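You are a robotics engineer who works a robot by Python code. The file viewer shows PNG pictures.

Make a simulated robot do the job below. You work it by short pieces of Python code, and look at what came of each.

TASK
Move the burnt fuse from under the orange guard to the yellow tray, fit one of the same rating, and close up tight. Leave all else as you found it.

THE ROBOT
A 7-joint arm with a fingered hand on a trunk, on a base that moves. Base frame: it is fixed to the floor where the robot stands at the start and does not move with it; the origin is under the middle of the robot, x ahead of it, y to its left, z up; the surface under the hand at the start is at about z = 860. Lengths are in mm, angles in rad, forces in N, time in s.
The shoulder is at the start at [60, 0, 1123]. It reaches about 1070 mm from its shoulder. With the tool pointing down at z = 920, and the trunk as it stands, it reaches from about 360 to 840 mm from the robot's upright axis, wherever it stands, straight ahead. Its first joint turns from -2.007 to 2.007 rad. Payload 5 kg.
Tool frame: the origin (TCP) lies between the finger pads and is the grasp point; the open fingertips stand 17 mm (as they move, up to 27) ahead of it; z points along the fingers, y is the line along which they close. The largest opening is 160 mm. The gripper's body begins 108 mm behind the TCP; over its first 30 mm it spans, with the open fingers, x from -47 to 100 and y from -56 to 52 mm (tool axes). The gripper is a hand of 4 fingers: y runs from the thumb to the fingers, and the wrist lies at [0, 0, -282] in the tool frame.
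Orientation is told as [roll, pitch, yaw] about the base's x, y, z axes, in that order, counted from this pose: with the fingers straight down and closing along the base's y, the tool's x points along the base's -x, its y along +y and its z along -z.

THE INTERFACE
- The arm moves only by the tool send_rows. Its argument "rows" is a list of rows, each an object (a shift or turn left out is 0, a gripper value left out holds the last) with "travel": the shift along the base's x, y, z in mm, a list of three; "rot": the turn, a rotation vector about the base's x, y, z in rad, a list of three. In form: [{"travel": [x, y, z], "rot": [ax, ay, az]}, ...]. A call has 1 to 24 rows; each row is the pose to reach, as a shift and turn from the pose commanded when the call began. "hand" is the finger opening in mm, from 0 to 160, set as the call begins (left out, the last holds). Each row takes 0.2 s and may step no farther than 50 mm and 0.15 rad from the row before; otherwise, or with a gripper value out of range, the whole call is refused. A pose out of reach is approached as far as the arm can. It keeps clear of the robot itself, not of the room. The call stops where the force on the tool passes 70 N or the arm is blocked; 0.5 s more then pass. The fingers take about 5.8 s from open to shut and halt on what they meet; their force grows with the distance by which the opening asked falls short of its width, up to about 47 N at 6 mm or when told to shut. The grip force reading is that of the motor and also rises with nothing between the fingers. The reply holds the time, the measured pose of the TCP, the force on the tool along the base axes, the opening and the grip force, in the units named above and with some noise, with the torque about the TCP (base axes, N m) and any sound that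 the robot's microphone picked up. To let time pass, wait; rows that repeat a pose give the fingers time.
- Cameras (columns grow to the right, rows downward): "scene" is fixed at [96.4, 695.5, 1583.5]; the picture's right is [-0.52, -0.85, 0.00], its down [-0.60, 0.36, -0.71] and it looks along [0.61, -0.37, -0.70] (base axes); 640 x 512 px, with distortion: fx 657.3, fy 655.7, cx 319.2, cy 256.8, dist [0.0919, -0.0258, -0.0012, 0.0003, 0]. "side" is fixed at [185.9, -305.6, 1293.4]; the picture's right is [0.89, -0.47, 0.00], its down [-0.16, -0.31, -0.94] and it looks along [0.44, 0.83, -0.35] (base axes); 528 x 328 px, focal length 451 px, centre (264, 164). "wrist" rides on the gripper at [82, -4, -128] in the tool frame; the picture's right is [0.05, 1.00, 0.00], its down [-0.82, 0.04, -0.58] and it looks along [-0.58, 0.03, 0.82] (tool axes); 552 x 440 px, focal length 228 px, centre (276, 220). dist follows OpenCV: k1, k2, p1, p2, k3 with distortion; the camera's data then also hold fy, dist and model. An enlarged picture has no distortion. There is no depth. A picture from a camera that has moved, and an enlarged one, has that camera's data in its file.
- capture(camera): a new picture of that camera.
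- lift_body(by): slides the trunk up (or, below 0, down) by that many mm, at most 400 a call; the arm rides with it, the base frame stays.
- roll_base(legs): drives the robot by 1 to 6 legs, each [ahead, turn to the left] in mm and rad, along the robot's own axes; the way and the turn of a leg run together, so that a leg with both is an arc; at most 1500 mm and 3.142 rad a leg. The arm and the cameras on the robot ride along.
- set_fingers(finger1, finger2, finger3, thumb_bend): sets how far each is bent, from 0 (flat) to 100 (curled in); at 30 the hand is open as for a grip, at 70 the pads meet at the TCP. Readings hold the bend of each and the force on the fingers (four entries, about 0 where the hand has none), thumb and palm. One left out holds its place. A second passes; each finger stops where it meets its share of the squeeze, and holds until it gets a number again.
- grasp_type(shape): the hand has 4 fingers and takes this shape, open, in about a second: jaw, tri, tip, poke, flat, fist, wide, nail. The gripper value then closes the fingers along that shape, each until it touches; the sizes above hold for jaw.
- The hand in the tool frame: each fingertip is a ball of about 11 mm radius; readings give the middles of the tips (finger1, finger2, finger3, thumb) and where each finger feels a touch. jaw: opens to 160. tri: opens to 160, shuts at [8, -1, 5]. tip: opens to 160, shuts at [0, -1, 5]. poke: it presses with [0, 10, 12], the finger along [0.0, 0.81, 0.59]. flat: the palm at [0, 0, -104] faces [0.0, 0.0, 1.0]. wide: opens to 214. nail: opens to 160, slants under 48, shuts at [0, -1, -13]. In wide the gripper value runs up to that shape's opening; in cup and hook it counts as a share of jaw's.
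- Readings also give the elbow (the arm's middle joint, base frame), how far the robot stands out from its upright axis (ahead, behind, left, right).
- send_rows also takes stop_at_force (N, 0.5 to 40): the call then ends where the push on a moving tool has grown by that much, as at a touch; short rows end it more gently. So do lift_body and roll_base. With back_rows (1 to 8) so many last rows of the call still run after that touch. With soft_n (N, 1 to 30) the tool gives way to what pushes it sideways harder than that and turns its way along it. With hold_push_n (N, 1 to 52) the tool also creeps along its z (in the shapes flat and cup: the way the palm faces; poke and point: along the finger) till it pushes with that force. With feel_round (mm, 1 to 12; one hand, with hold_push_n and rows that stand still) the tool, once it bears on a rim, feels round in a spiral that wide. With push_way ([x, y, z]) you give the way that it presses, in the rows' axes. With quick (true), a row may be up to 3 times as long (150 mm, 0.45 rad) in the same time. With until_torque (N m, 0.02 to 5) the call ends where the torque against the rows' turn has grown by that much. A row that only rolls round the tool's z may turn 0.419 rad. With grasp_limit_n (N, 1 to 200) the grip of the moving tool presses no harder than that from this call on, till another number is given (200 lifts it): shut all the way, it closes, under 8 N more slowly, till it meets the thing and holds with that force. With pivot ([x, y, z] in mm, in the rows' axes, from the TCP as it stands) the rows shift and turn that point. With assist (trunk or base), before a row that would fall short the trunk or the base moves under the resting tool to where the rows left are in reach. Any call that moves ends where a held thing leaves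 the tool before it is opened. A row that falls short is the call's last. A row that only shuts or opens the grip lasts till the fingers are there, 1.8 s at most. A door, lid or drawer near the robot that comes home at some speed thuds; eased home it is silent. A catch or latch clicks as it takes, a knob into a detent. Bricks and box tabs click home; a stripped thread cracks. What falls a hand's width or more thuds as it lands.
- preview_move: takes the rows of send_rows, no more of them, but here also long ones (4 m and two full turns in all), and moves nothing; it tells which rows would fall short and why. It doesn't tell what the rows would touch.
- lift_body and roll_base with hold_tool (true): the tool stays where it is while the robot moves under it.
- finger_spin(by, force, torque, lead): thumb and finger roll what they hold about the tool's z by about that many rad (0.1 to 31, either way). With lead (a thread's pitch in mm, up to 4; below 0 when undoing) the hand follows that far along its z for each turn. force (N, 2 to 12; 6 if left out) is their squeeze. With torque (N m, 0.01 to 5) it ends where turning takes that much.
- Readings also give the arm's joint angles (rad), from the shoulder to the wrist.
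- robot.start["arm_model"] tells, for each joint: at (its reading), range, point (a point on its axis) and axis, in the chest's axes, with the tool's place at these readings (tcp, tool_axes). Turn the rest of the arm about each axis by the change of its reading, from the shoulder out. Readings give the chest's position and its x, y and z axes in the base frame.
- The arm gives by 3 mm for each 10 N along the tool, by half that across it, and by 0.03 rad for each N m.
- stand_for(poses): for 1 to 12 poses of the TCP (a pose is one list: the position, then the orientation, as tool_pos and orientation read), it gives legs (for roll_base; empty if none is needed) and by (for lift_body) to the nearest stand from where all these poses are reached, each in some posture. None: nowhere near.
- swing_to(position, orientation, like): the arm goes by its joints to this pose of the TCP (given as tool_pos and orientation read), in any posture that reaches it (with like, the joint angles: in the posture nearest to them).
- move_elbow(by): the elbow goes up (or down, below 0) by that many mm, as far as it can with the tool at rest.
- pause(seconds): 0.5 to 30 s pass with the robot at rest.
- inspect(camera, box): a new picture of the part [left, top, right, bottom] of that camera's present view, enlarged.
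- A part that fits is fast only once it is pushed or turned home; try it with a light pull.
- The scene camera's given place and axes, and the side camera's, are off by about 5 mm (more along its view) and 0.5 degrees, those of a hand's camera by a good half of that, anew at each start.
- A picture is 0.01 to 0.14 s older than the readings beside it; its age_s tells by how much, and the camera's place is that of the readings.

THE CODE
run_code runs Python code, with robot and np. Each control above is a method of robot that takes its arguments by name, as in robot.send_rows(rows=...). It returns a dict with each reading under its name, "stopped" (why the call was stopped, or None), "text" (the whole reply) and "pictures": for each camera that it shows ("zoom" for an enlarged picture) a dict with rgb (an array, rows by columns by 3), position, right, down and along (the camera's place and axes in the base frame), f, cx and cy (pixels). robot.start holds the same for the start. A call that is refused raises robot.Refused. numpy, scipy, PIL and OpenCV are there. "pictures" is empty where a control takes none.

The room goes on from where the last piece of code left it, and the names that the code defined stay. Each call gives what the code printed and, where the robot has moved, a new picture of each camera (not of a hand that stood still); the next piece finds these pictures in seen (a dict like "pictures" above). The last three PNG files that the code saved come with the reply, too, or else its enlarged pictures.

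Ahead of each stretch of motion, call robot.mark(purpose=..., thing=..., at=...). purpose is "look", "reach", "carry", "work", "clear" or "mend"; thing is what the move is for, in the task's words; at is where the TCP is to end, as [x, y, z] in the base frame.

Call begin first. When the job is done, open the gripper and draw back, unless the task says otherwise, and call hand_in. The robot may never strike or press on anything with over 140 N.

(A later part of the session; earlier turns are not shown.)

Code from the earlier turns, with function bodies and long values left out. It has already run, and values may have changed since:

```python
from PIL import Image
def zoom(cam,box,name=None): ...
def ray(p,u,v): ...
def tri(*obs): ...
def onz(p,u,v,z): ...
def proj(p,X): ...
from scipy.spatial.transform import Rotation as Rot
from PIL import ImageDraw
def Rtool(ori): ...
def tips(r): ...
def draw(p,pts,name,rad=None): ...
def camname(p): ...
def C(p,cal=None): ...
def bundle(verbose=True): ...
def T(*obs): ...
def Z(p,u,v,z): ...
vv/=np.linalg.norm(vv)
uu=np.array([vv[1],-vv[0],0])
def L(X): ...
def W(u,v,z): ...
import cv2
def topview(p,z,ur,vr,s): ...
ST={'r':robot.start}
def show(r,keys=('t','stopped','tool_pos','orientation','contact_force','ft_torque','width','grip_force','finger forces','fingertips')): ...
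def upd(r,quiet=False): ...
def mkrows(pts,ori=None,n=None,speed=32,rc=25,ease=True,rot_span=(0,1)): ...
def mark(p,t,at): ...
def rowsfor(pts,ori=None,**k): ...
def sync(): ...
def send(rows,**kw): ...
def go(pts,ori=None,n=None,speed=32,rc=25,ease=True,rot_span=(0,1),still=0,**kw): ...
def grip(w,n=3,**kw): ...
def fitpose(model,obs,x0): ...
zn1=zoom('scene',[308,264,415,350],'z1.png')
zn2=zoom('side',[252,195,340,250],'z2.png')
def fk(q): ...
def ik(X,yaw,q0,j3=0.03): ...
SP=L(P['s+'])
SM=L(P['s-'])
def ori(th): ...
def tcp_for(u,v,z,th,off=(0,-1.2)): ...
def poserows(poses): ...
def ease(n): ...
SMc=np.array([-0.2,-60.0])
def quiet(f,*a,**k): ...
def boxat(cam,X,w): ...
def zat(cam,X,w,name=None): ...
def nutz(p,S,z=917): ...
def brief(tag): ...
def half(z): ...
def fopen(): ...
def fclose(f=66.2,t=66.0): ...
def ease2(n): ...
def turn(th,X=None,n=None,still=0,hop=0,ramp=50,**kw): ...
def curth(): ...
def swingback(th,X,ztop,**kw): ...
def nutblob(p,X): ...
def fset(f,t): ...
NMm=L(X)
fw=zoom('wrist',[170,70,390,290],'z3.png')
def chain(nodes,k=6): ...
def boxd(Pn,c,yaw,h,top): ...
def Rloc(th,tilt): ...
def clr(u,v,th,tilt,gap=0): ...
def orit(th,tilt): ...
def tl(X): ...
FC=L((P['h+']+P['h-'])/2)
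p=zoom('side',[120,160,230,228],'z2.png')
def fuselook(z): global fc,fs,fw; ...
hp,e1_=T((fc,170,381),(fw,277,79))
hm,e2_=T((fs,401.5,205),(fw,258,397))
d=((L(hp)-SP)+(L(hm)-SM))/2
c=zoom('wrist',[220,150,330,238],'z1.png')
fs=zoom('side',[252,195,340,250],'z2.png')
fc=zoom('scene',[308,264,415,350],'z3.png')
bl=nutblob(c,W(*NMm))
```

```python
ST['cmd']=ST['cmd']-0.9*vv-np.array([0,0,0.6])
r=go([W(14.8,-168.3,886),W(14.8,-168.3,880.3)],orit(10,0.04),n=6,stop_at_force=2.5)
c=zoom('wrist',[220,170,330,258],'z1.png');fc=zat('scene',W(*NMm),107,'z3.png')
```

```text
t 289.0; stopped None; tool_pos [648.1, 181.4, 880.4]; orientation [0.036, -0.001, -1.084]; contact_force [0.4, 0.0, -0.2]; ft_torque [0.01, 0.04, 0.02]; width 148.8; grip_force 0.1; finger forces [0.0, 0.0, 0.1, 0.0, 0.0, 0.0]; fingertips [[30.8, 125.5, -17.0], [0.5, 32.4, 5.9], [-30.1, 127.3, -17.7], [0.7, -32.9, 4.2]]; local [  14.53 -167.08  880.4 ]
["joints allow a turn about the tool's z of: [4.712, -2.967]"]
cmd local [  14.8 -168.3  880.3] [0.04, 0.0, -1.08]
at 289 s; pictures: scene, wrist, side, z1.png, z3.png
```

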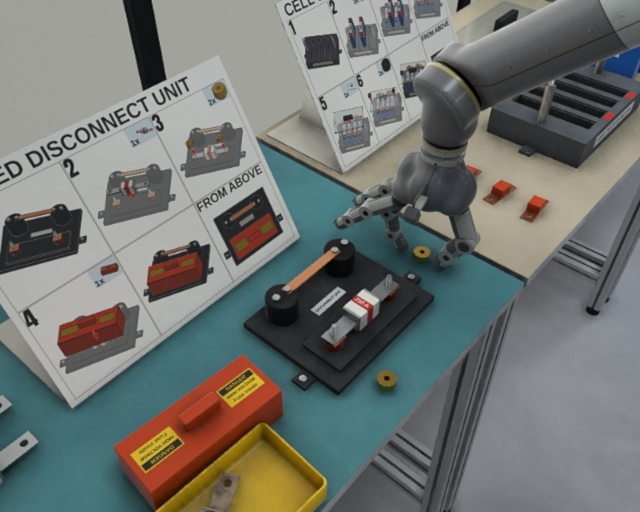

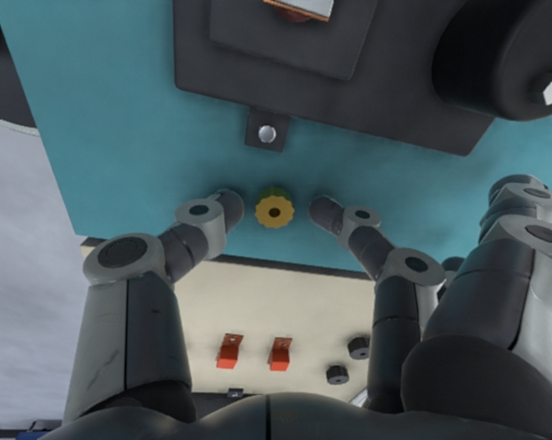

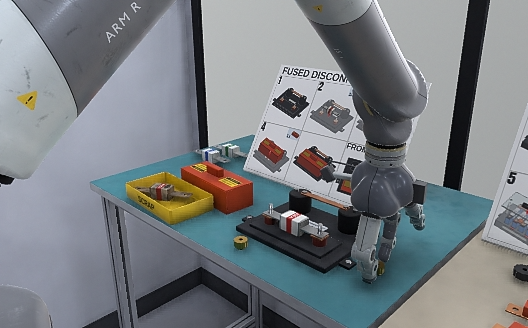

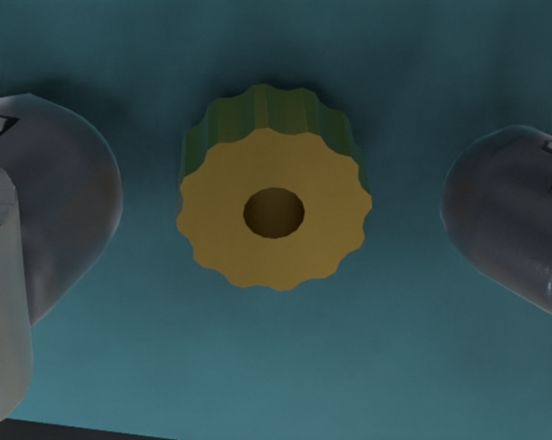

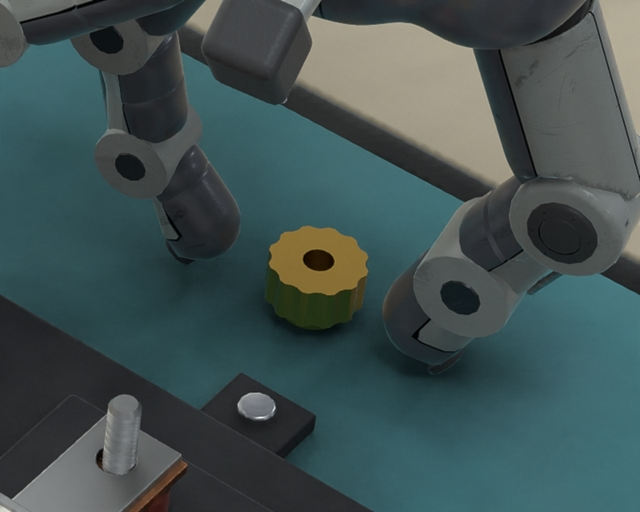

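```python
r=fclose(66,66);brief('close')
c=zoom('wrist',[220,170,330,258]);print(nutblob(c,W(*NMm)))
mark('carry','right thumb nut',W(*SMc,923))
if min(r['finger forces'][1],r['finger forces'][4])>4:
    r=go([W(14.5,-168,952),W(0.3,-60.3,954),W(0.3,-60.3,943)],orit(46,0.04),rc=25,speed=26,rot_span=(0.3,0.92))
def nutlook(S,z):
    global fw,fs,fc
    fw=zoom('wrist',[220,160,330,248],'z1.png');fs=zat('side',W(S[0],S[1],z),88,'z2.png');fc=zat('scene',W(S[0],S[1],z),107,'z3.png')
nutlook(SM,930)
```

```text
close 290.2 [  14.6  -167.53  882.6 ] F [-0.4, -1.2, 2.3] Tz -0.02 ff [0.0, 11.2, 0.0, 0.0, 11.8, 0.0] [0.3, 21.9, 7.5] [-0.1, -20.6, 5.3] ['touch: [-, [0.9, 14.2, 8.4], -, [-0.9, -10.7, 5.7]]']
(np.float64(21.79979894061079), np.float64(289.178493373634), np.float64(205.99407114624506), 21505)
t 292.7; stopped None; tool_pos [600.6, 278.4, 940.3]; orientation [0.044, 0.0, -0.456]; contact_force [-0.2, 0.0, -1.1]; ft_torque [0.03, -0.03, 0.01]; width 137.2; grip_force 12.3; finger forces [0.0, 12.7, 0.0, 0.1, 12.7, 0.1]; fingertips [[30.8, 125.5, -17.0], [0.3, 21.9, 7.5], [-30.1, 127.3, -17.7], [-0.1, -20.6, 5.3]]; local [ -0.5  -60.13 940.3 ]
['touch: [-, [1.1, 13.3, 7.4], -, [-1.4, -10.8, 5.6]]', "joints allow a turn about the tool's z of: [5.585, -2.443]"]
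cmd local [  0.3 -60.3 943. ] [0.04, 0.0, -0.452]
at 293 s; pictures: scene, wrist, side, z1.png, z2.png, z3.png
```

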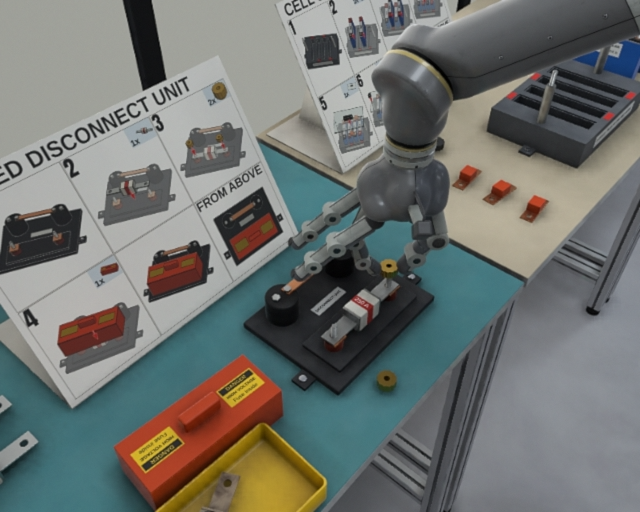

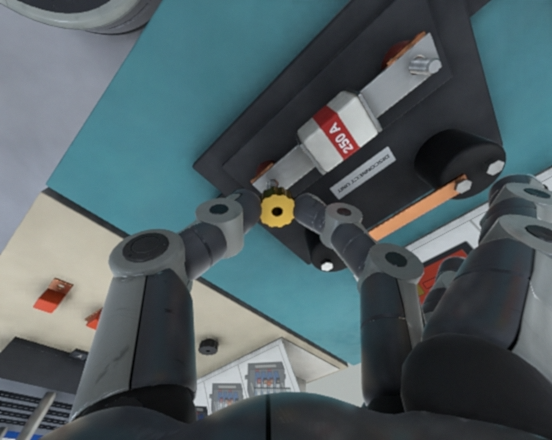

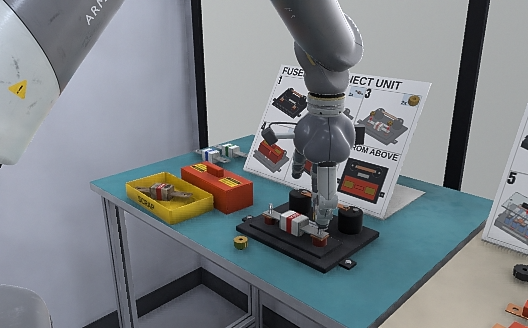

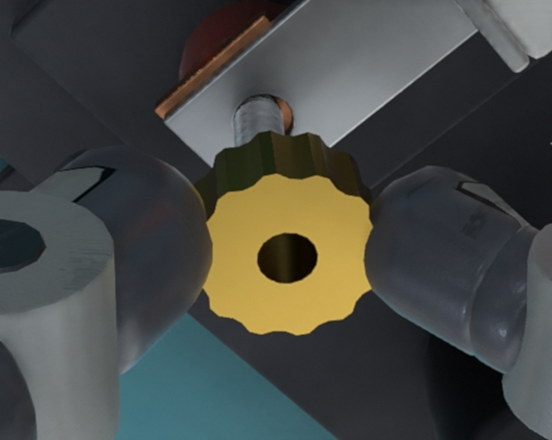

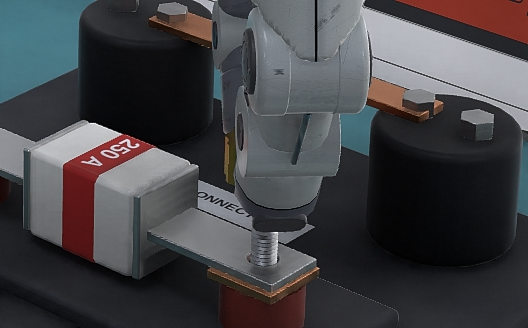

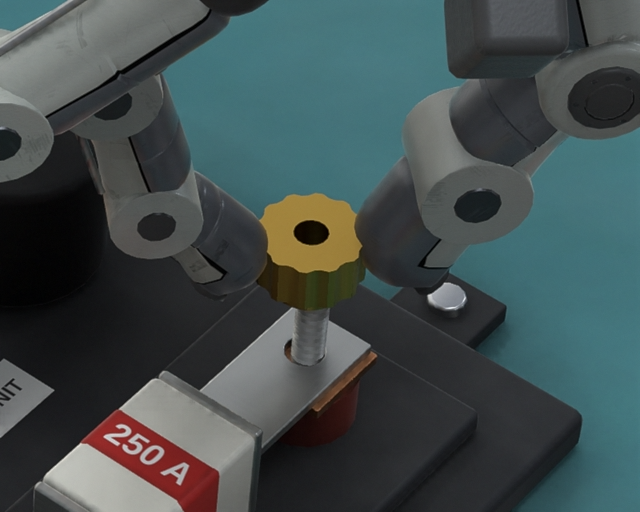

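```python
X,e=T((fw,287,258),(fc,311.5,232));print(L(X),e,L(X)-SM)
print(proj(C(fs),X),proj(C(fs),W(SM[0],SM[1],X[2])),proj(C(fc),W(SM[0],SM[1],X[2])),proj(C(fw),W(SM[0],SM[1],X[2])),proj(C(fw),W(SM[0],SM[1],899.5)),proj(C(fc),W(SM[0],SM[1],899.5)),proj(C(fs),W(SM[0],SM[1],899.5)))
def circ(X,r,n=28): return [np.array(X)+r*np.array([np.cos(a),np.sin(a),0]) for a in np.linspace(0,6.283,n)]
def drawc(p,cs,name):
    im=Image.fromarray(p['rgb']).copy();d=ImageDraw.Draw(im);q=C(p)
    for X,r in cs: d.line([tuple(proj(q,Y)) for Y in circ(X,r)],fill=(0,255,255))
    im.save(name)
cs=[(X,13),(X-[0,0,12],13),(X-[0,0,17.2],8),(W(SM[0],SM[1],899.5),4)]
drawc(fw,cs,'z1.png');drawc(fs,cs,'z2.png');drawc(fc,cs,'z3.png')
```

```text
[  0.53 -58.14 940.23] [0.05 0.05] [ 0.86  2.07 21.93]
[264.9 133.9] [268.76 136.99] [319.79 229.25] [271.27 263.18] [260.94 124.42] [306.48 350.77] [264.03 260.16]
at 293 s; pictures: z1.png, z2.png, z3.png
```

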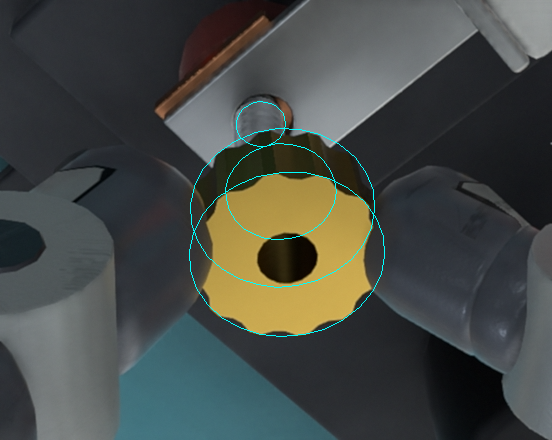

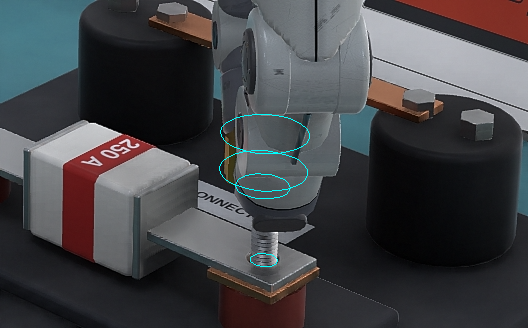

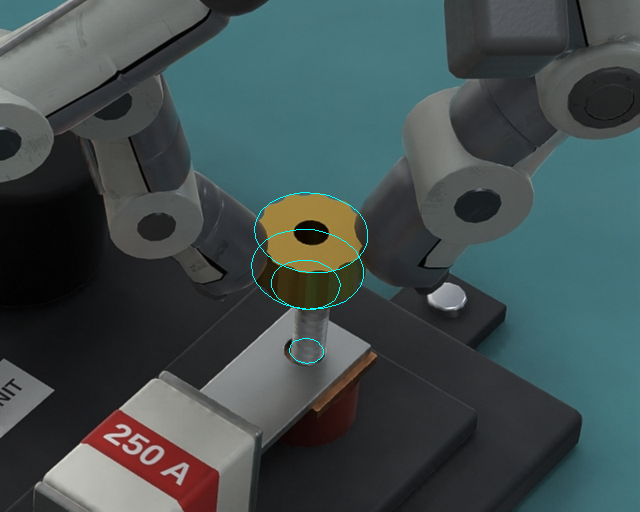

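```python
def ydir(th): return uu*np.cos(np.radians(th))+vv*np.sin(np.radians(th))
def xdir(th): return ydir(th+90)
r=go([ST['cmd']-1.9*ydir(46)],None,n=1,still=1)
nutlook(SM,930)
```

```text
t 293.1; stopped None; tool_pos [601.1, 276.5, 943.4]; orientation [0.047, -0.001, -0.455]; contact_force [0.0, -0.4, -0.9]; ft_torque [0.01, -0.02, -0.01]; width 137.2; grip_force 12.6; finger forces [0.1, 12.6, 0.1, 0.0, 12.7, 0.0]; fingertips [[30.8, 125.5, -17.0], [0.3, 21.9, 7.5], [-30.1, 127.3, -17.7], [-0.1, -20.6, 5.3]]; local [ -0.61 -62.09 943.4 ]
['touch: [-, [0.5, 14.1, 6.4], -, [-0.8, -10.7, 6.3]]', "joints allow a turn about the tool's z of: [5.585, -2.443]"]
cmd local [ -1.02 -61.67 943.  ] [0.04, 0.0, -0.452]
at 293 s; pictures: scene, wrist, side, z1.png, z2.png, z3.png
```

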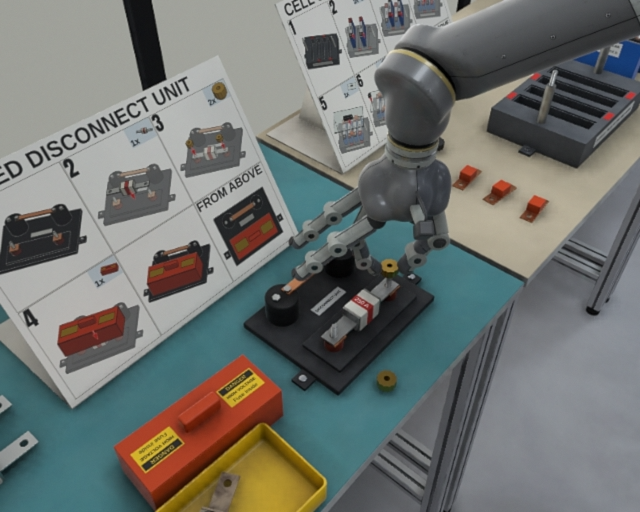

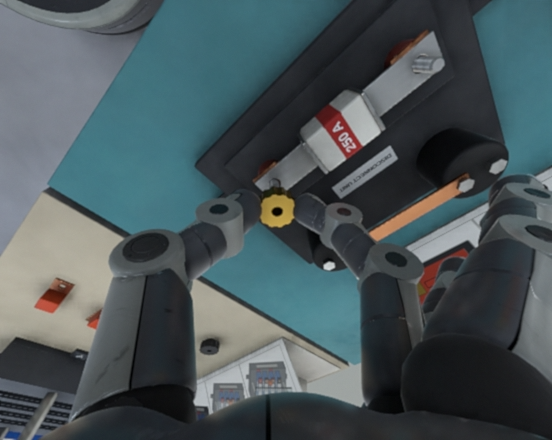

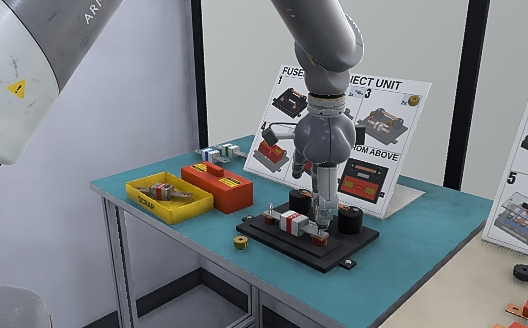

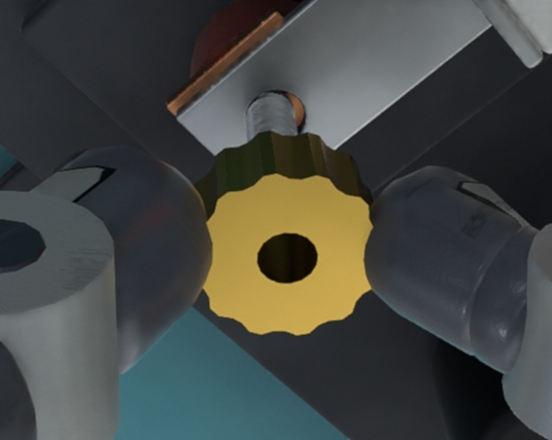

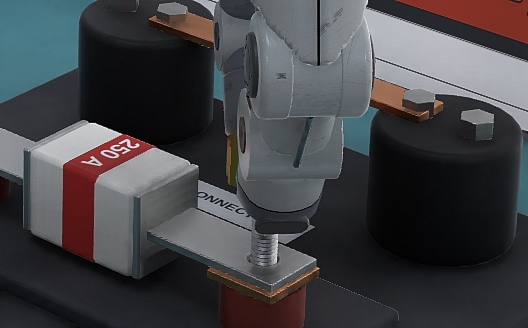

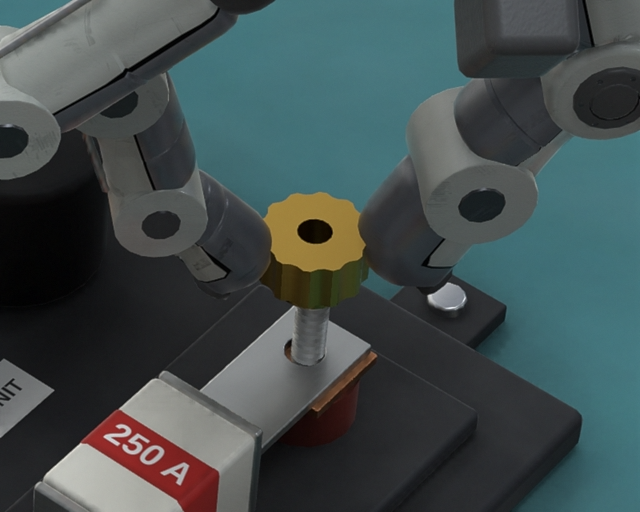

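```python
nutlook(SM,930)
cs=[(W(SM[0],SM[1],z),r_) for z,r_ in [(939.3,13),(939.3,4.2),(927.3,13),(922.1,8),(899.5,4)]]
drawc(fs,cs,'z2.png');drawc(fc,cs,'z3.png')
for n,bx in (('z2.png',(180,100,360,280)),('z3.png',(220,180,410,380))):
    im=Image.open(n).crop(bx);im.resize((im.width*3,im.height*3),Image.LANCZOS).save(n)
```

```text
at 293 s; pictures: z1.png, z2.png, z3.png
```

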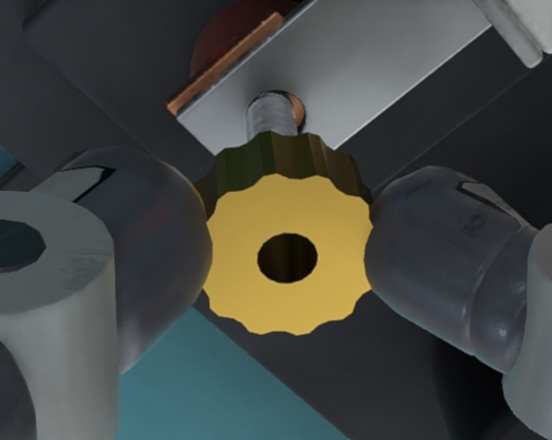

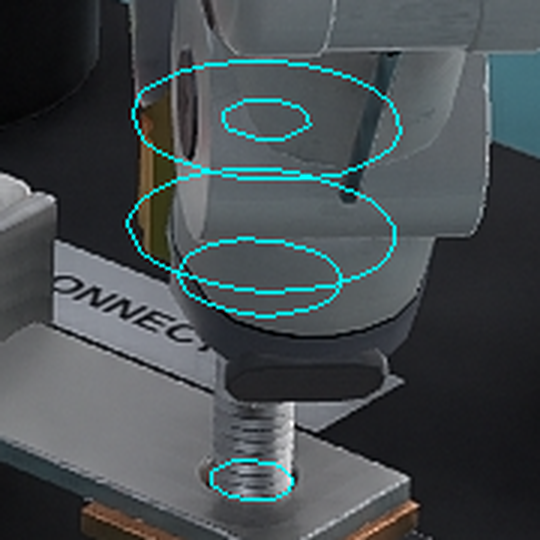

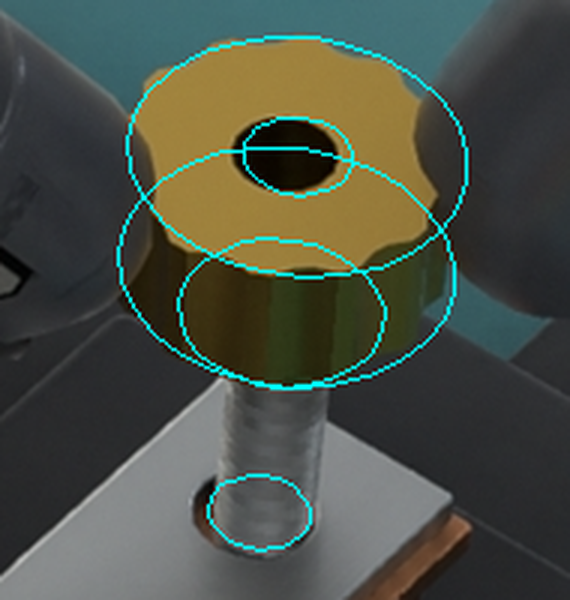

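```python
def send(rows,**kw):
    r0=np.array(ST['r']['tool_pos'])
    r=upd(robot.send_rows(rows=rows,**kw))
    s=r['stopped']
    if 'hold_push_n' in kw or 'soft_n' in kw or (s and "row's line" not in s): sync()
    elif s:
        import re
        k=min(int(re.search(r'row (\d+)',s).group(1)),len(rows))-1
        g=lambda i,key: np.array(rows[i].get(key,[0,0,0]),float) if i>=0 else np.zeros(3)
        Rc=Rot.from_euler('xyz',ST['cori']);Rm=Rot.from_euler('xyz',r['orientation']);best=None
        for i in range(0,k+1):
            for t in np.linspace(0,1,21):
                X=ST['cmd']+g(i-1,'travel')*(1-t)+g(i,'travel')*t;Rr=Rot.from_rotvec(g(i-1,'rot')*(1-t)+g(i,'rot')*t)*Rc
                e=np.linalg.norm(X-r['tool_pos'])**2+(300*(Rr*Rm.inv()).magnitude())**2
                if best is None or e<best[0]: best=(e,X,Rr)
        ST['cmd']=best[1];ST['cori']=best[2].as_euler('xyz')
    else:
        ST['cmd']=ST['cmd']+np.array(rows[-1].get('travel',[0,0,0]))
        ST['cori']=(Rot.from_rotvec(rows[-1].get('rot',[0,0,0]))*Rot.from_euler('xyz',ST['cori'])).as_euler('xyz')
    print('cmd local',L(ST['cmd']),np.round(ST['cori'],3).tolist())
    return r
X0=ST['cmd']-0.7*ydir(46)+0.4*xdir(46)
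r=go([X0-[0,0,1.5],X0-[0,0,19.5]],None,n=10,ease=False,rc=0.5,stop_at_force=3)
nutlook(SM,920);print(nutz(fc,SM,922))
```

```text
t 295.8; stopped stopped in row 10: the force on the tool changed by as much as was asked; the commanded pose now lies on the row's line, as far along as the tool got; tool_pos [598.9, 275.7, 927.2]; orientation [0.047, -0.001, -0.455]; contact_force [0.5, 2.9, -1.8]; ft_torque [0.03, -0.01, -0.01]; width 138.3; grip_force 4.1; finger forces [0.1, 5.5, 0.0, 0.0, 2.8, 0.0]; fingertips [[30.8, 125.5, -17.0], [0.3, 21.9, 7.5], [-30.1, 127.3, -17.7], [0.1, -21.7, 5.1]]; local [ -2.95 -62.17 927.2 ]
['touch: [-, [0.2, 14.4, 7.0], -, [-1.3, -10.8, 4.9]]', "joints allow a turn about the tool's z of: [5.585, -2.443]", "stopped in row 10: the force on the tool changed by as much as was asked; the commanded pose now lies on the row's line, as far along as the tool got"]
cmd local [ -1.79 -61.89 927.24] [0.04, 0.0, -0.452]
(np.float64(921.7), np.float64(1.2), 5961)
at 296 s; pictures: scene, wrist, side, z1.png, z2.png, z3.png
```

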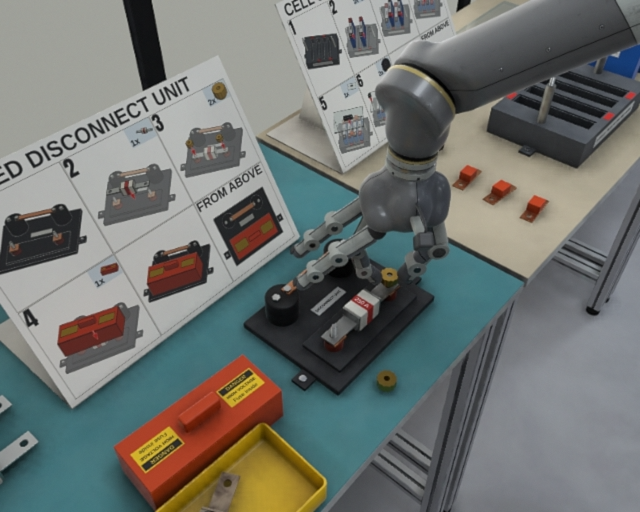

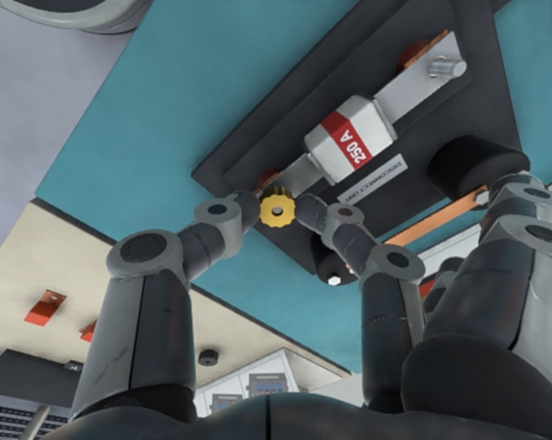

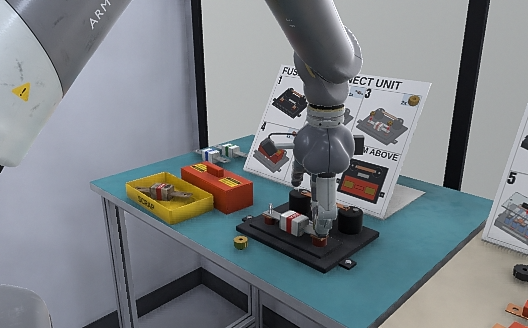

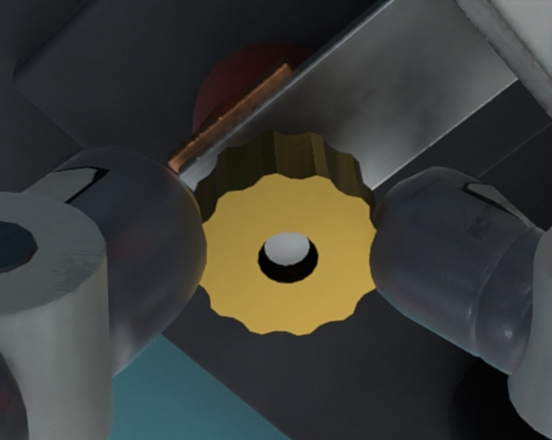

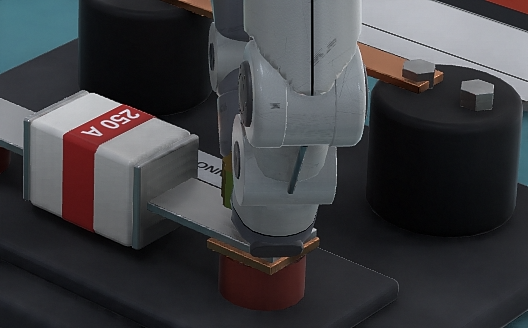

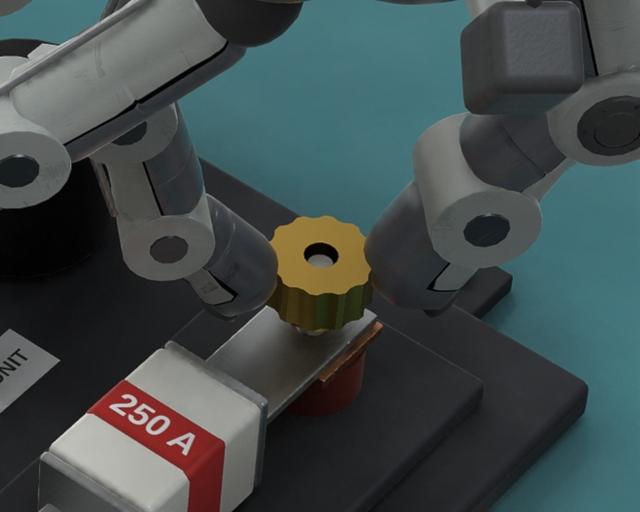

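```python
mark('work','right thumb nut',W(*SMc,916.5))
zn=921.6;tot=0;ERR=[]
def screw(S,St,nmax,zstop,first=False):
    global zn,tot,p
    for i in range(nmax):
        h=half(zn-0.3);dz=2*h/288
        if zn-dz<zstop: break
        fopen();r=quiet(turn,h,W(*St,zn-0.3));ERR.append(L(r['tool_pos'])-L(ST['cmd']))
        p=zat('scene',W(S[0],S[1],918),107);m=nutz(p,S,zn);print(round(tot),round(zn,2),m)
        if m is not None and m[1]<3:
            if abs(m[0]-zn)>0.45: print('not as expected');zn=m[0];break
            zn=0.5*(zn+m[0])
        r=fclose()
        if min(r['finger forces'][1],r['finger forces'][4])<2: brief('weak');break
        r=quiet(turn,-h,W(*St,zn-0.3-dz-(0.6 if tot<150 else 0)),until_torque=0.2);brief('turn')
        if r['stopped']: break
        tot+=2*h;zn-=dz
screw(SM,(-0.1,-60.1),4,916.8)
print(np.array(ERR));Image.fromarray(p['rgb']).save('z1.png')
```

```text
0 921.6 (np.float64(921.65), np.float64(1.4), 6443)
turn 300.5 [ -0.08 -60.79 919.3 ] F [-0.5, 0.7, -0.5] Tz -0.01 ff [0.1, 8.4, 0.1, 0.1, 8.8, 0.0] [0.5, 20.4, 7.0] [-0.7, -23.1, 4.5] ['touch: [-, [0.3, 11.5, 6.1], -, [-0.8, -13.6, 3.7]]']
96 921.29 (np.float64(921.35), np.float64(1.4), 6448)
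turn 305.7 [ -1.35 -60.48 919.4 ] F [0.1, 0.2, 0.5] Tz 0.01 ff [0.0, 8.8, 0.0, 0.0, 8.8, 0.0] [-0.3, 20.2, 9.1] [0.0, -22.5, 4.0] ['touch: [-, [-0.2, 12.1, 8.6], -, [-0.8, -13.0, 4.0]]']
192 920.99 (np.float64(921.05), np.float64(1.4), 6442)
turn 311.2 [  0.16 -59.4  919.7 ] F [0.8, 0.7, 0.0] Tz 0.05 ff [0.0, 9.6, 0.1, 0.0, 9.6, 0.1] [0.2, 21.0, 7.7] [0.3, -21.6, 4.9] ['touch: [-, [-0.3, 13.9, 8.7], -, [0.3, -11.9, 5.0]]']
285 920.69 (np.float64(920.75), np.float64(1.4), 6444)
turn 316.7 [  0.13 -58.86 918.4 ] F [-0.8, -1.1, 0.8] Tz 0.01 ff [0.0, 9.3, 0.1, 0.1, 9.4, 0.0] [0.2, 21.1, 7.0] [0.0, -21.9, 5.2] ['touch: [-, [0.5, 13.0, 7.3], -, [0.0, -11.9, 5.3]]']
[[-0.24 -0.19 -1.5 ]
 [-0.36 -0.88 -0.79]
 [-1.22  0.03 -1.29]
 [-0.06  0.7  -0.99]]
at 317 s; pictures: scene, wrist, side, z1.png
```

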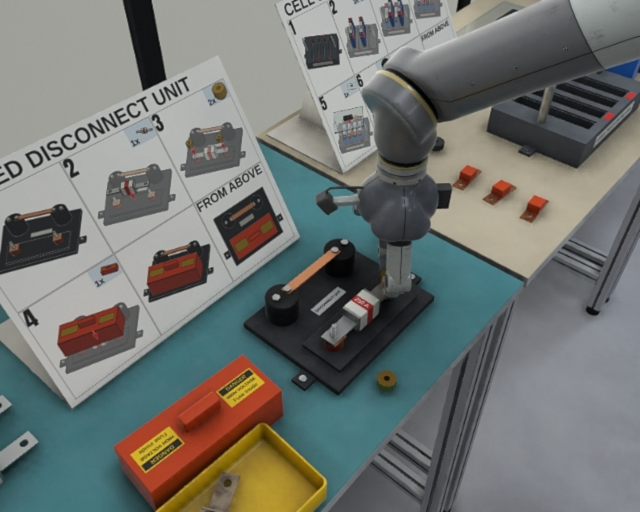

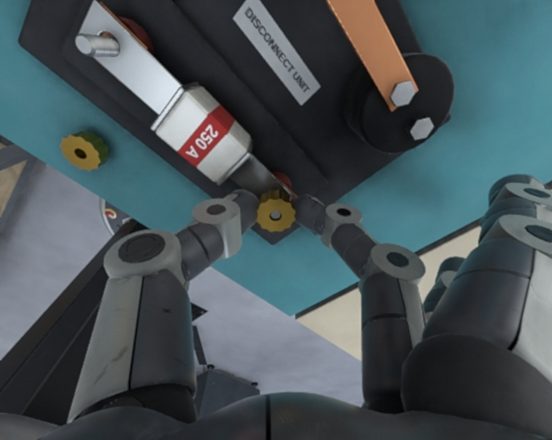

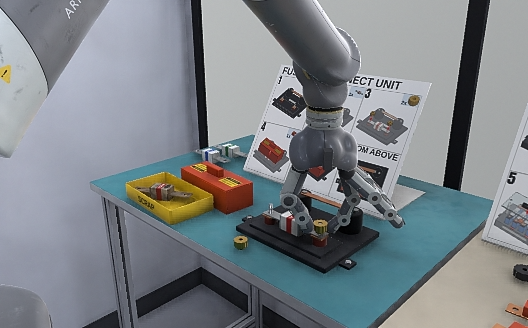

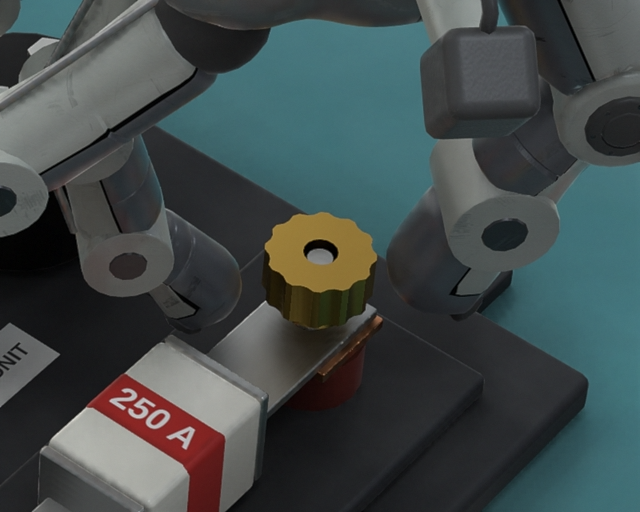

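```python
ST['cmd']=ST['cmd']-np.array([0,0,1.5])-0.3*uu;ERR=[]
screw(SM,(-0.1,-60.1),16,916.8)
print(np.array(ERR).mean(0),zn,tot);Image.fromarray(p['rgb']).save('z1.png');fs=zoom('side',[275,200,363,255],'z2.png');print(nutz(fs,SM,zn),nutz(zn2,SM,916.6),nutz(zn1,SM,916.6))
```

```text
377 920.41 (np.float64(920.45), np.float64(1.3), 6442)
turn 322.1 [ -0.66 -59.34 920.3 ] F [-1.9, -1.3, 1.2] Tz -0.01 ff [0.0, 5.9, 0.1, 0.0, 7.4, 0.0] [0.5, 21.1, 6.9] [0.3, -23.1, 5.3] ['touch: [-, [1.4, 12.7, 6.9], -, [-0.3, -12.2, 4.5]]']
465 920.12 (np.float64(920.15), np.float64(1.4), 6441)
turn 327.4 [  0.57 -59.74 918.  ] F [-2.3, -2.6, -0.2] Tz 0.03 ff [0.0, 6.6, 0.0, 0.0, 7.2, 0.0] [1.1, 20.8, 6.5] [0.4, -23.2, 2.7] ['touch: [-, [-0.4, 13.6, 5.9], -, [1.5, -13.5, 3.1]]']
552 919.83 (np.float64(919.85), np.float64(1.4), 6444)
turn 332.4 [ -0.95 -59.56 919.2 ] F [-3.0, 0.7, -1.7] Tz 0.02 ff [0.1, 6.3, 0.1, 0.1, 9.2, 0.1] [0.2, 21.4, 6.9] [-0.1, -21.5, 4.0] ['touch: [-, [-0.9, 12.6, 6.4], -, [0.9, -11.7, 3.3]]']
636 919.55 (np.float64(919.55), np.float64(1.4), 6444)
turn 337.6 [ -1.71 -59.31 919.  ] F [-0.6, -0.2, 0.0] Tz 0.05 ff [0.0, 8.6, 0.0, 0.0, 9.2, 0.0] [-0.1, 20.8, 7.6] [0.1, -23.3, 3.8] ['touch: [-, [-0.2, 12.8, 8.4], -, [0.0, -11.6, 3.9]]']
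718 919.27 (np.float64(919.35), np.float64(1.4), 6437)
turn 343.4 [ -0.13 -58.99 920.2 ] F [-0.7, -0.9, 1.1] Tz 0.04 ff [0.1, 4.5, 0.0, 0.0, 5.0, 0.1] [0.4, 21.7, 8.3] [0.2, -23.2, 6.7] ['touch: [-, [-1.2, 12.7, 8.8], -, [0.7, -12.2, 6.5]]']
798 919.03 (np.float64(919.05), np.float64(1.4), 6444)
turn 349.6 [  0.51 -58.98 918.5 ] F [-0.2, -0.5, 0.3] Tz 0.02 ff [0.1, 6.9, 0.0, 0.1, 6.6, 0.0] [0.1, 20.0, 7.0] [0.0, -22.6, 3.7] ['touch: [-, [0.1, 13.3, 6.8], -, [-0.3, -12.1, 3.9]]']
877 918.77 (np.float64(918.85), np.float64(1.5), 6455)
turn 354.9 [  1.13 -58.35 918.7 ] F [0.4, 1.2, 0.9] Tz 0.01 ff [0.0, 3.9, 0.0, 0.0, 4.0, 0.0] [-0.2, 21.6, 7.1] [-0.6, -22.8, 2.8] ['touch: [-, [1.7, 13.1, 6.7], -, [-1.4, -12.0, 3.6]]']
954 918.54 (np.float64(918.6), np.float64(1.4), 6437)
turn 359.9 [  0.07 -60.63 917.7 ] F [-0.7, -0.3, 0.2] Tz 0.0 ff [0.0, 6.2, 0.1, 0.1, 7.2, 0.0] [-0.7, 21.4, 6.6] [-0.7, -21.9, 3.4] ['touch: [-, [-0.9, 13.0, 6.0], -, [1.6, -12.4, 4.6]]']
1030 918.31 (np.float64(918.35), np.float64(1.4), 6437)
turn 365.0 [  0.15 -58.45 918.5 ] F [0.0, 0.1, -0.9] Tz -0.02 ff [0.0, 3.5, 0.1, 0.0, 4.4, 0.0] [-0.2, 20.5, 8.0] [-0.6, -22.6, 4.6] ['touch: [-, [-0.3, 12.6, 7.7], -, [-0.5, -12.4, 4.3]]']
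1104 918.07 (np.float64(918.1), np.float64(1.4), 6449)
turn 370.1 [  0.39 -60.31 918.1 ] F [-0.2, -0.7, -0.6] Tz 0.0 ff [0.1, 5.4, 0.1, 0.0, 5.8, 0.0] [-0.1, 20.7, 6.4] [-0.2, -23.6, 3.6] ['touch: [-, [1.2, 12.9, 6.8], -, [-1.0, -13.1, 3.3]]']
1178 917.83 (np.float64(917.85), np.float64(1.4), 6438)
turn 375.3 [ -0.44 -58.99 917.4 ] F [-2.0, -1.0, 0.9] Tz 0.03 ff [0.1, 3.8, 0.0, 0.1, 5.3, 0.0] [0.6, 21.9, 7.2] [0.5, -23.4, 5.0] ['touch: [-, [-0.8, 13.2, 6.6], -, [1.2, -12.2, 5.0]]']
1250 917.59 (np.float64(917.6), np.float64(1.4), 6448)
turn 381.2 [  1.77 -58.98 920.3 ] F [-1.7, -0.3, 2.4] Tz -0.01 ff [0.0, 5.4, 0.1, 0.0, 6.9, 0.0] [0.2, 21.6, 9.4] [-0.1, -23.5, 9.0] ['touch: [-, [-0.5, 11.7, 9.3], -, [0.1, -12.8, 9.1]]']
1322 917.34 (np.float64(917.4), np.float64(1.4), 6450)
turn 387.0 [ -0.95 -58.61 916.8 ] F [-3.6, -0.7, -0.3] Tz 0.02 ff [0.0, 5.3, 0.0, 0.0, 8.1, 0.0] [-0.1, 21.4, 6.6] [-0.3, -23.0, 4.5] ['touch: [-, [-0.3, 13.1, 5.6], -, [0.0, -12.0, 3.8]]']
1394 917.12 (np.float64(917.2), np.float64(1.4), 6449)
turn 392.3 [  0.31 -57.97 916.9 ] F [-2.2, 0.2, 0.7] Tz 0.02 ff [0.0, 5.5, 0.1, 0.0, 7.7, 0.1] [0.8, 22.5, 5.5] [0.0, -22.6, 3.5] ['touch: [-, [0.1, 13.1, 5.5], -, [-0.1, -11.8, 4.5]]']
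[0.42 0.23 0.04] 916.9111502671706 1466.0364010569176
(np.float64(916.85), np.float64(0.7), 2569) (np.float64(916.55), np.float64(0.1), 2607) (np.float64(916.65), np.float64(1.4), 6321)
at 392 s; pictures: scene, wrist, side, z1.png, z2.png
```

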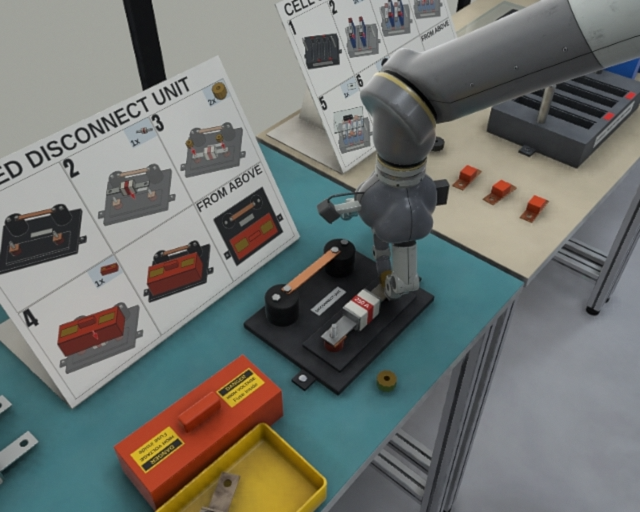

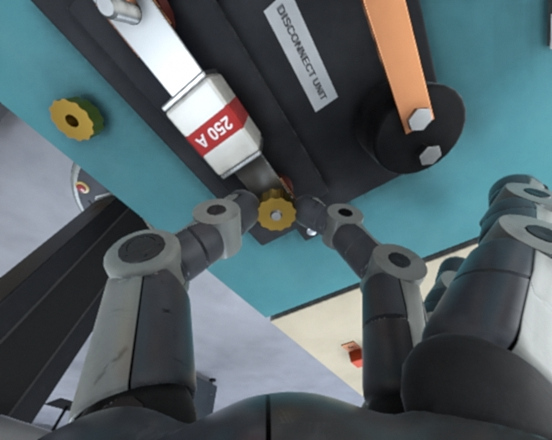

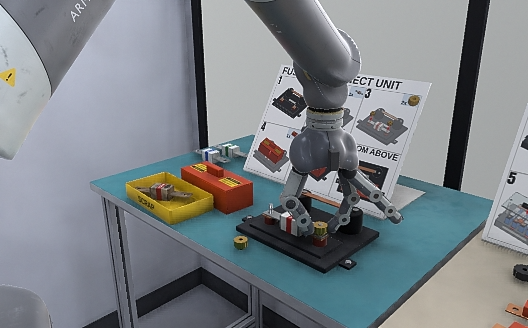

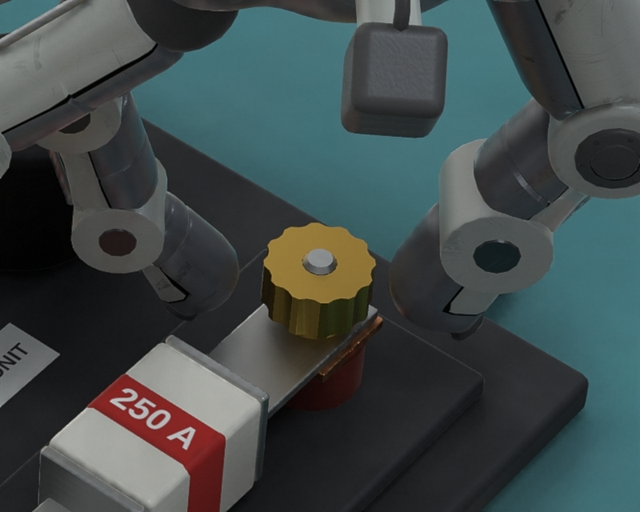

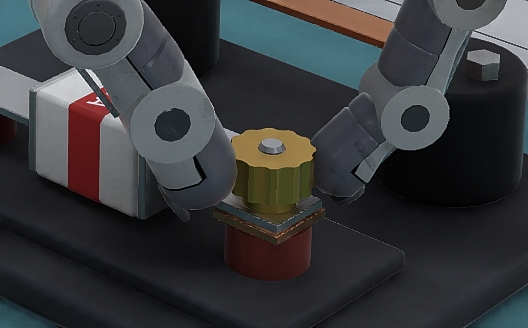

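```python
def flute(p,S,z):
    q=C(p);A=np.linspace(0,2*np.pi,720,endpoint=False);g=p['rgb'].astype('f4');val=0
    ref=None
    def samp(rad):
        uv=np.array([proj(q,W(S[0]+rad*np.cos(a),S[1]+rad*np.sin(a),z)) for a in A])-0.5
        return cv2.remap(g,uv[:,0].astype('f4')[None],uv[:,1].astype('f4')[None],cv2.INTER_LINEAR)[0]
    ref=np.median(samp(9),axis=0)
    for rad in np.arange(11.4,13.6,0.2): val=val+(np.linalg.norm(samp(rad)-ref,axis=1)<0.22*np.linalg.norm(ref))
    F=np.fft.rfft(val);k=10+np.argmax(abs(F[10:20]))
    return int(k),round(float((-np.degrees(np.angle(F[k]))/k)%(360/k)),1)
def snug(S,St,tq,f=68.5,t=66.6,end=-34):
    global p
    fopen();quiet(turn,34,W(*St,916.2))
    p=zat('scene',W(S[0],S[1],918),107);m=nutz(p,S,916.7);print('before',m,flute(p,S,m[0]))
    fclose(f,t);brief('close');zoom('wrist',[220,170,330,258],'z1.png')
    r=turn(end,W(*St,916.0),n=14,until_torque=tq);print('theta',curth());zoom('wrist',[220,170,330,258],'z2.png')
    fs=zat('side',W(S[0],S[1],918),88,'z3.png');m=nutz(fs,S,916.6);print('side',m)
    return r
print('orig',flute(zn1,SM,916.65),flute(zn1,SP,916.55))
r=snug(SM,(-0.4,-60.4),0.18)
```

```text
orig (12, 3.8) (12, 3.9)
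before (np.float64(916.95), np.float64(1.4), 6438) (12, 10.8)
close 396.2 [ -0.65 -61.87 917.  ] F [-1.3, -4.3, 1.0] Tz -0.03 ff [0.0, 13.0, 0.1, 0.0, 16.9, 0.0] [-0.5, 21.8, 9.4] [0.2, -20.7, 3.7] ['touch: [-, [1.2, 14.2, 8.9], -, [-1.2, -10.9, 4.2]]']
t 399.2; stopped None; tool_pos [598.0, 278.6, 916.7]; orientation [-0.001, -0.004, -1.851]; contact_force [-5.1, -0.4, 0.1]; ft_torque [-0.04, -0.11, 0.05]; width 136.2; grip_force 14.7; finger forces [0.0, 12.2, 0.0, 0.1, 16.5, 0.0]; fingertips [[30.8, 125.5, -17.0], [0.1, 22.3, 10.0], [-30.1, 127.3, -17.7], [-0.6, -20.2, 4.6]]; local [ -2.91 -59.13 916.7 ]
['touch: [-, [0.3, 14.9, 10.0], -, [-1.6, -10.9, 4.3]]', "joints allow a turn about the tool's z of: [4.014, -3.84]"]
cmd local [ -0.4 -60.4 916. ] [0.0, 0.0, -1.848]
theta -34.0
side (np.float64(916.7), np.float64(1.9), 2531)
at 399 s; pictures: scene, wrist, side, z1.png, z2.png, z3.png
```

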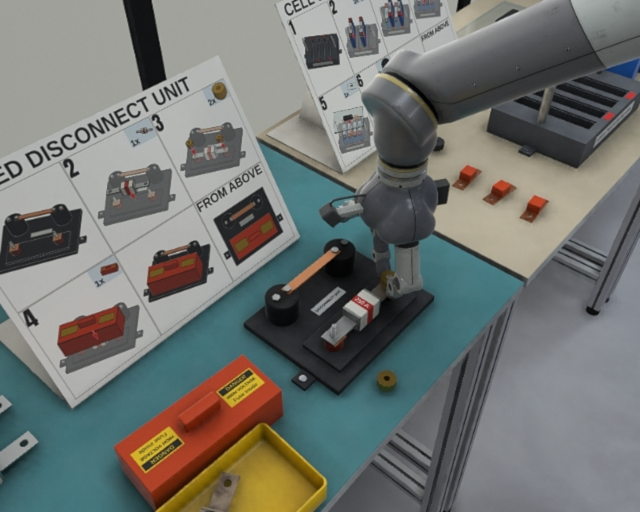

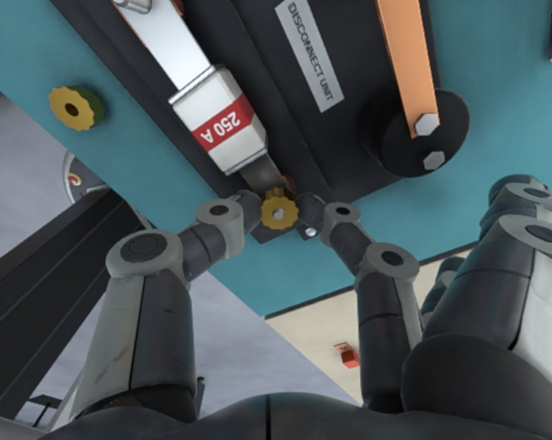

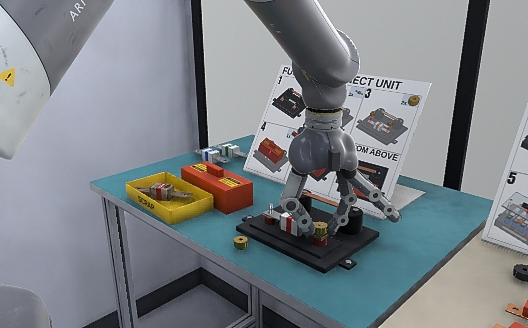

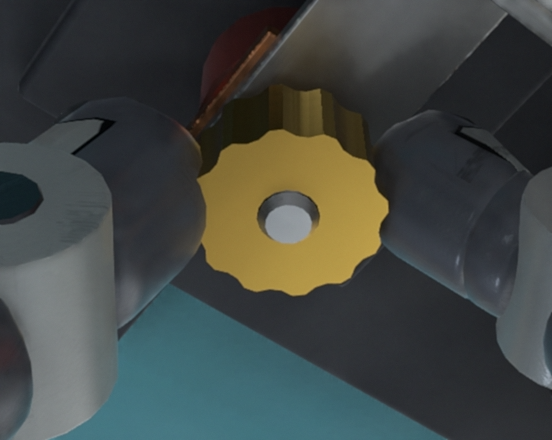

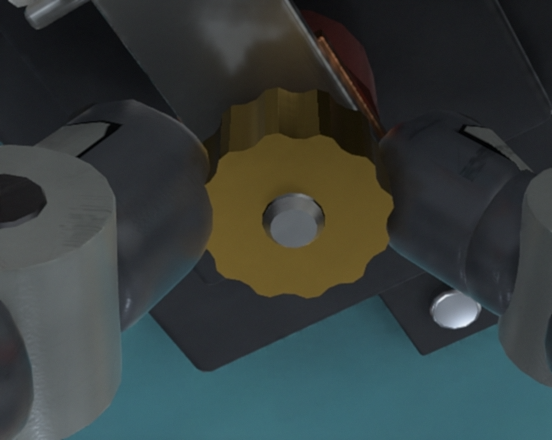

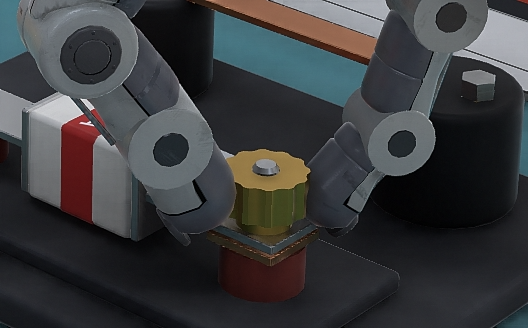

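```python
r=snug(SM,(0.1,-60.2),0.18,t=66.3)
```

```text
before (np.float64(916.75), np.float64(1.4), 6458) (12, 11.1)
close 403.0 [ -1.09 -61.62 917.6 ] F [-2.0, -3.8, 0.4] Tz -0.04 ff [0.1, 13.0, 0.1, 0.0, 17.8, 0.0] [0.1, 21.3, 9.6] [-0.2, -21.1, 4.1] ['touch: [-, [1.9, 13.9, 9.9], -, [-1.0, -11.1, 3.9]]']
t 406.2; stopped None; tool_pos [603.0, 279.4, 915.5]; orientation [-0.002, -0.001, -1.845]; contact_force [4.0, 0.3, 0.3]; ft_torque [0.06, -0.02, 0.06]; width 141.9; grip_force 6.3; finger forces [0.0, 8.1, 0.0, 0.0, 4.4, 0.0]; fingertips [[30.8, 125.5, -17.0], [0.2, 19.6, 8.3], [-30.1, 127.3, -17.7], [0.4, -25.5, 6.8]]; local [  2.09 -59.92 915.5 ]
['touch: [-, [-0.8, 10.7, 8.8], -, [0.4, -15.1, 7.8]]', "joints allow a turn about the tool's z of: [4.014, -3.84]"]
cmd local [  0.1 -60.2 916. ] [0.0, 0.0, -1.848]
theta -34.0
side (np.float64(916.5), np.float64(0.1), 2643)
at 406 s; pictures: scene, wrist, side, z1.png, z2.png, z3.png
```

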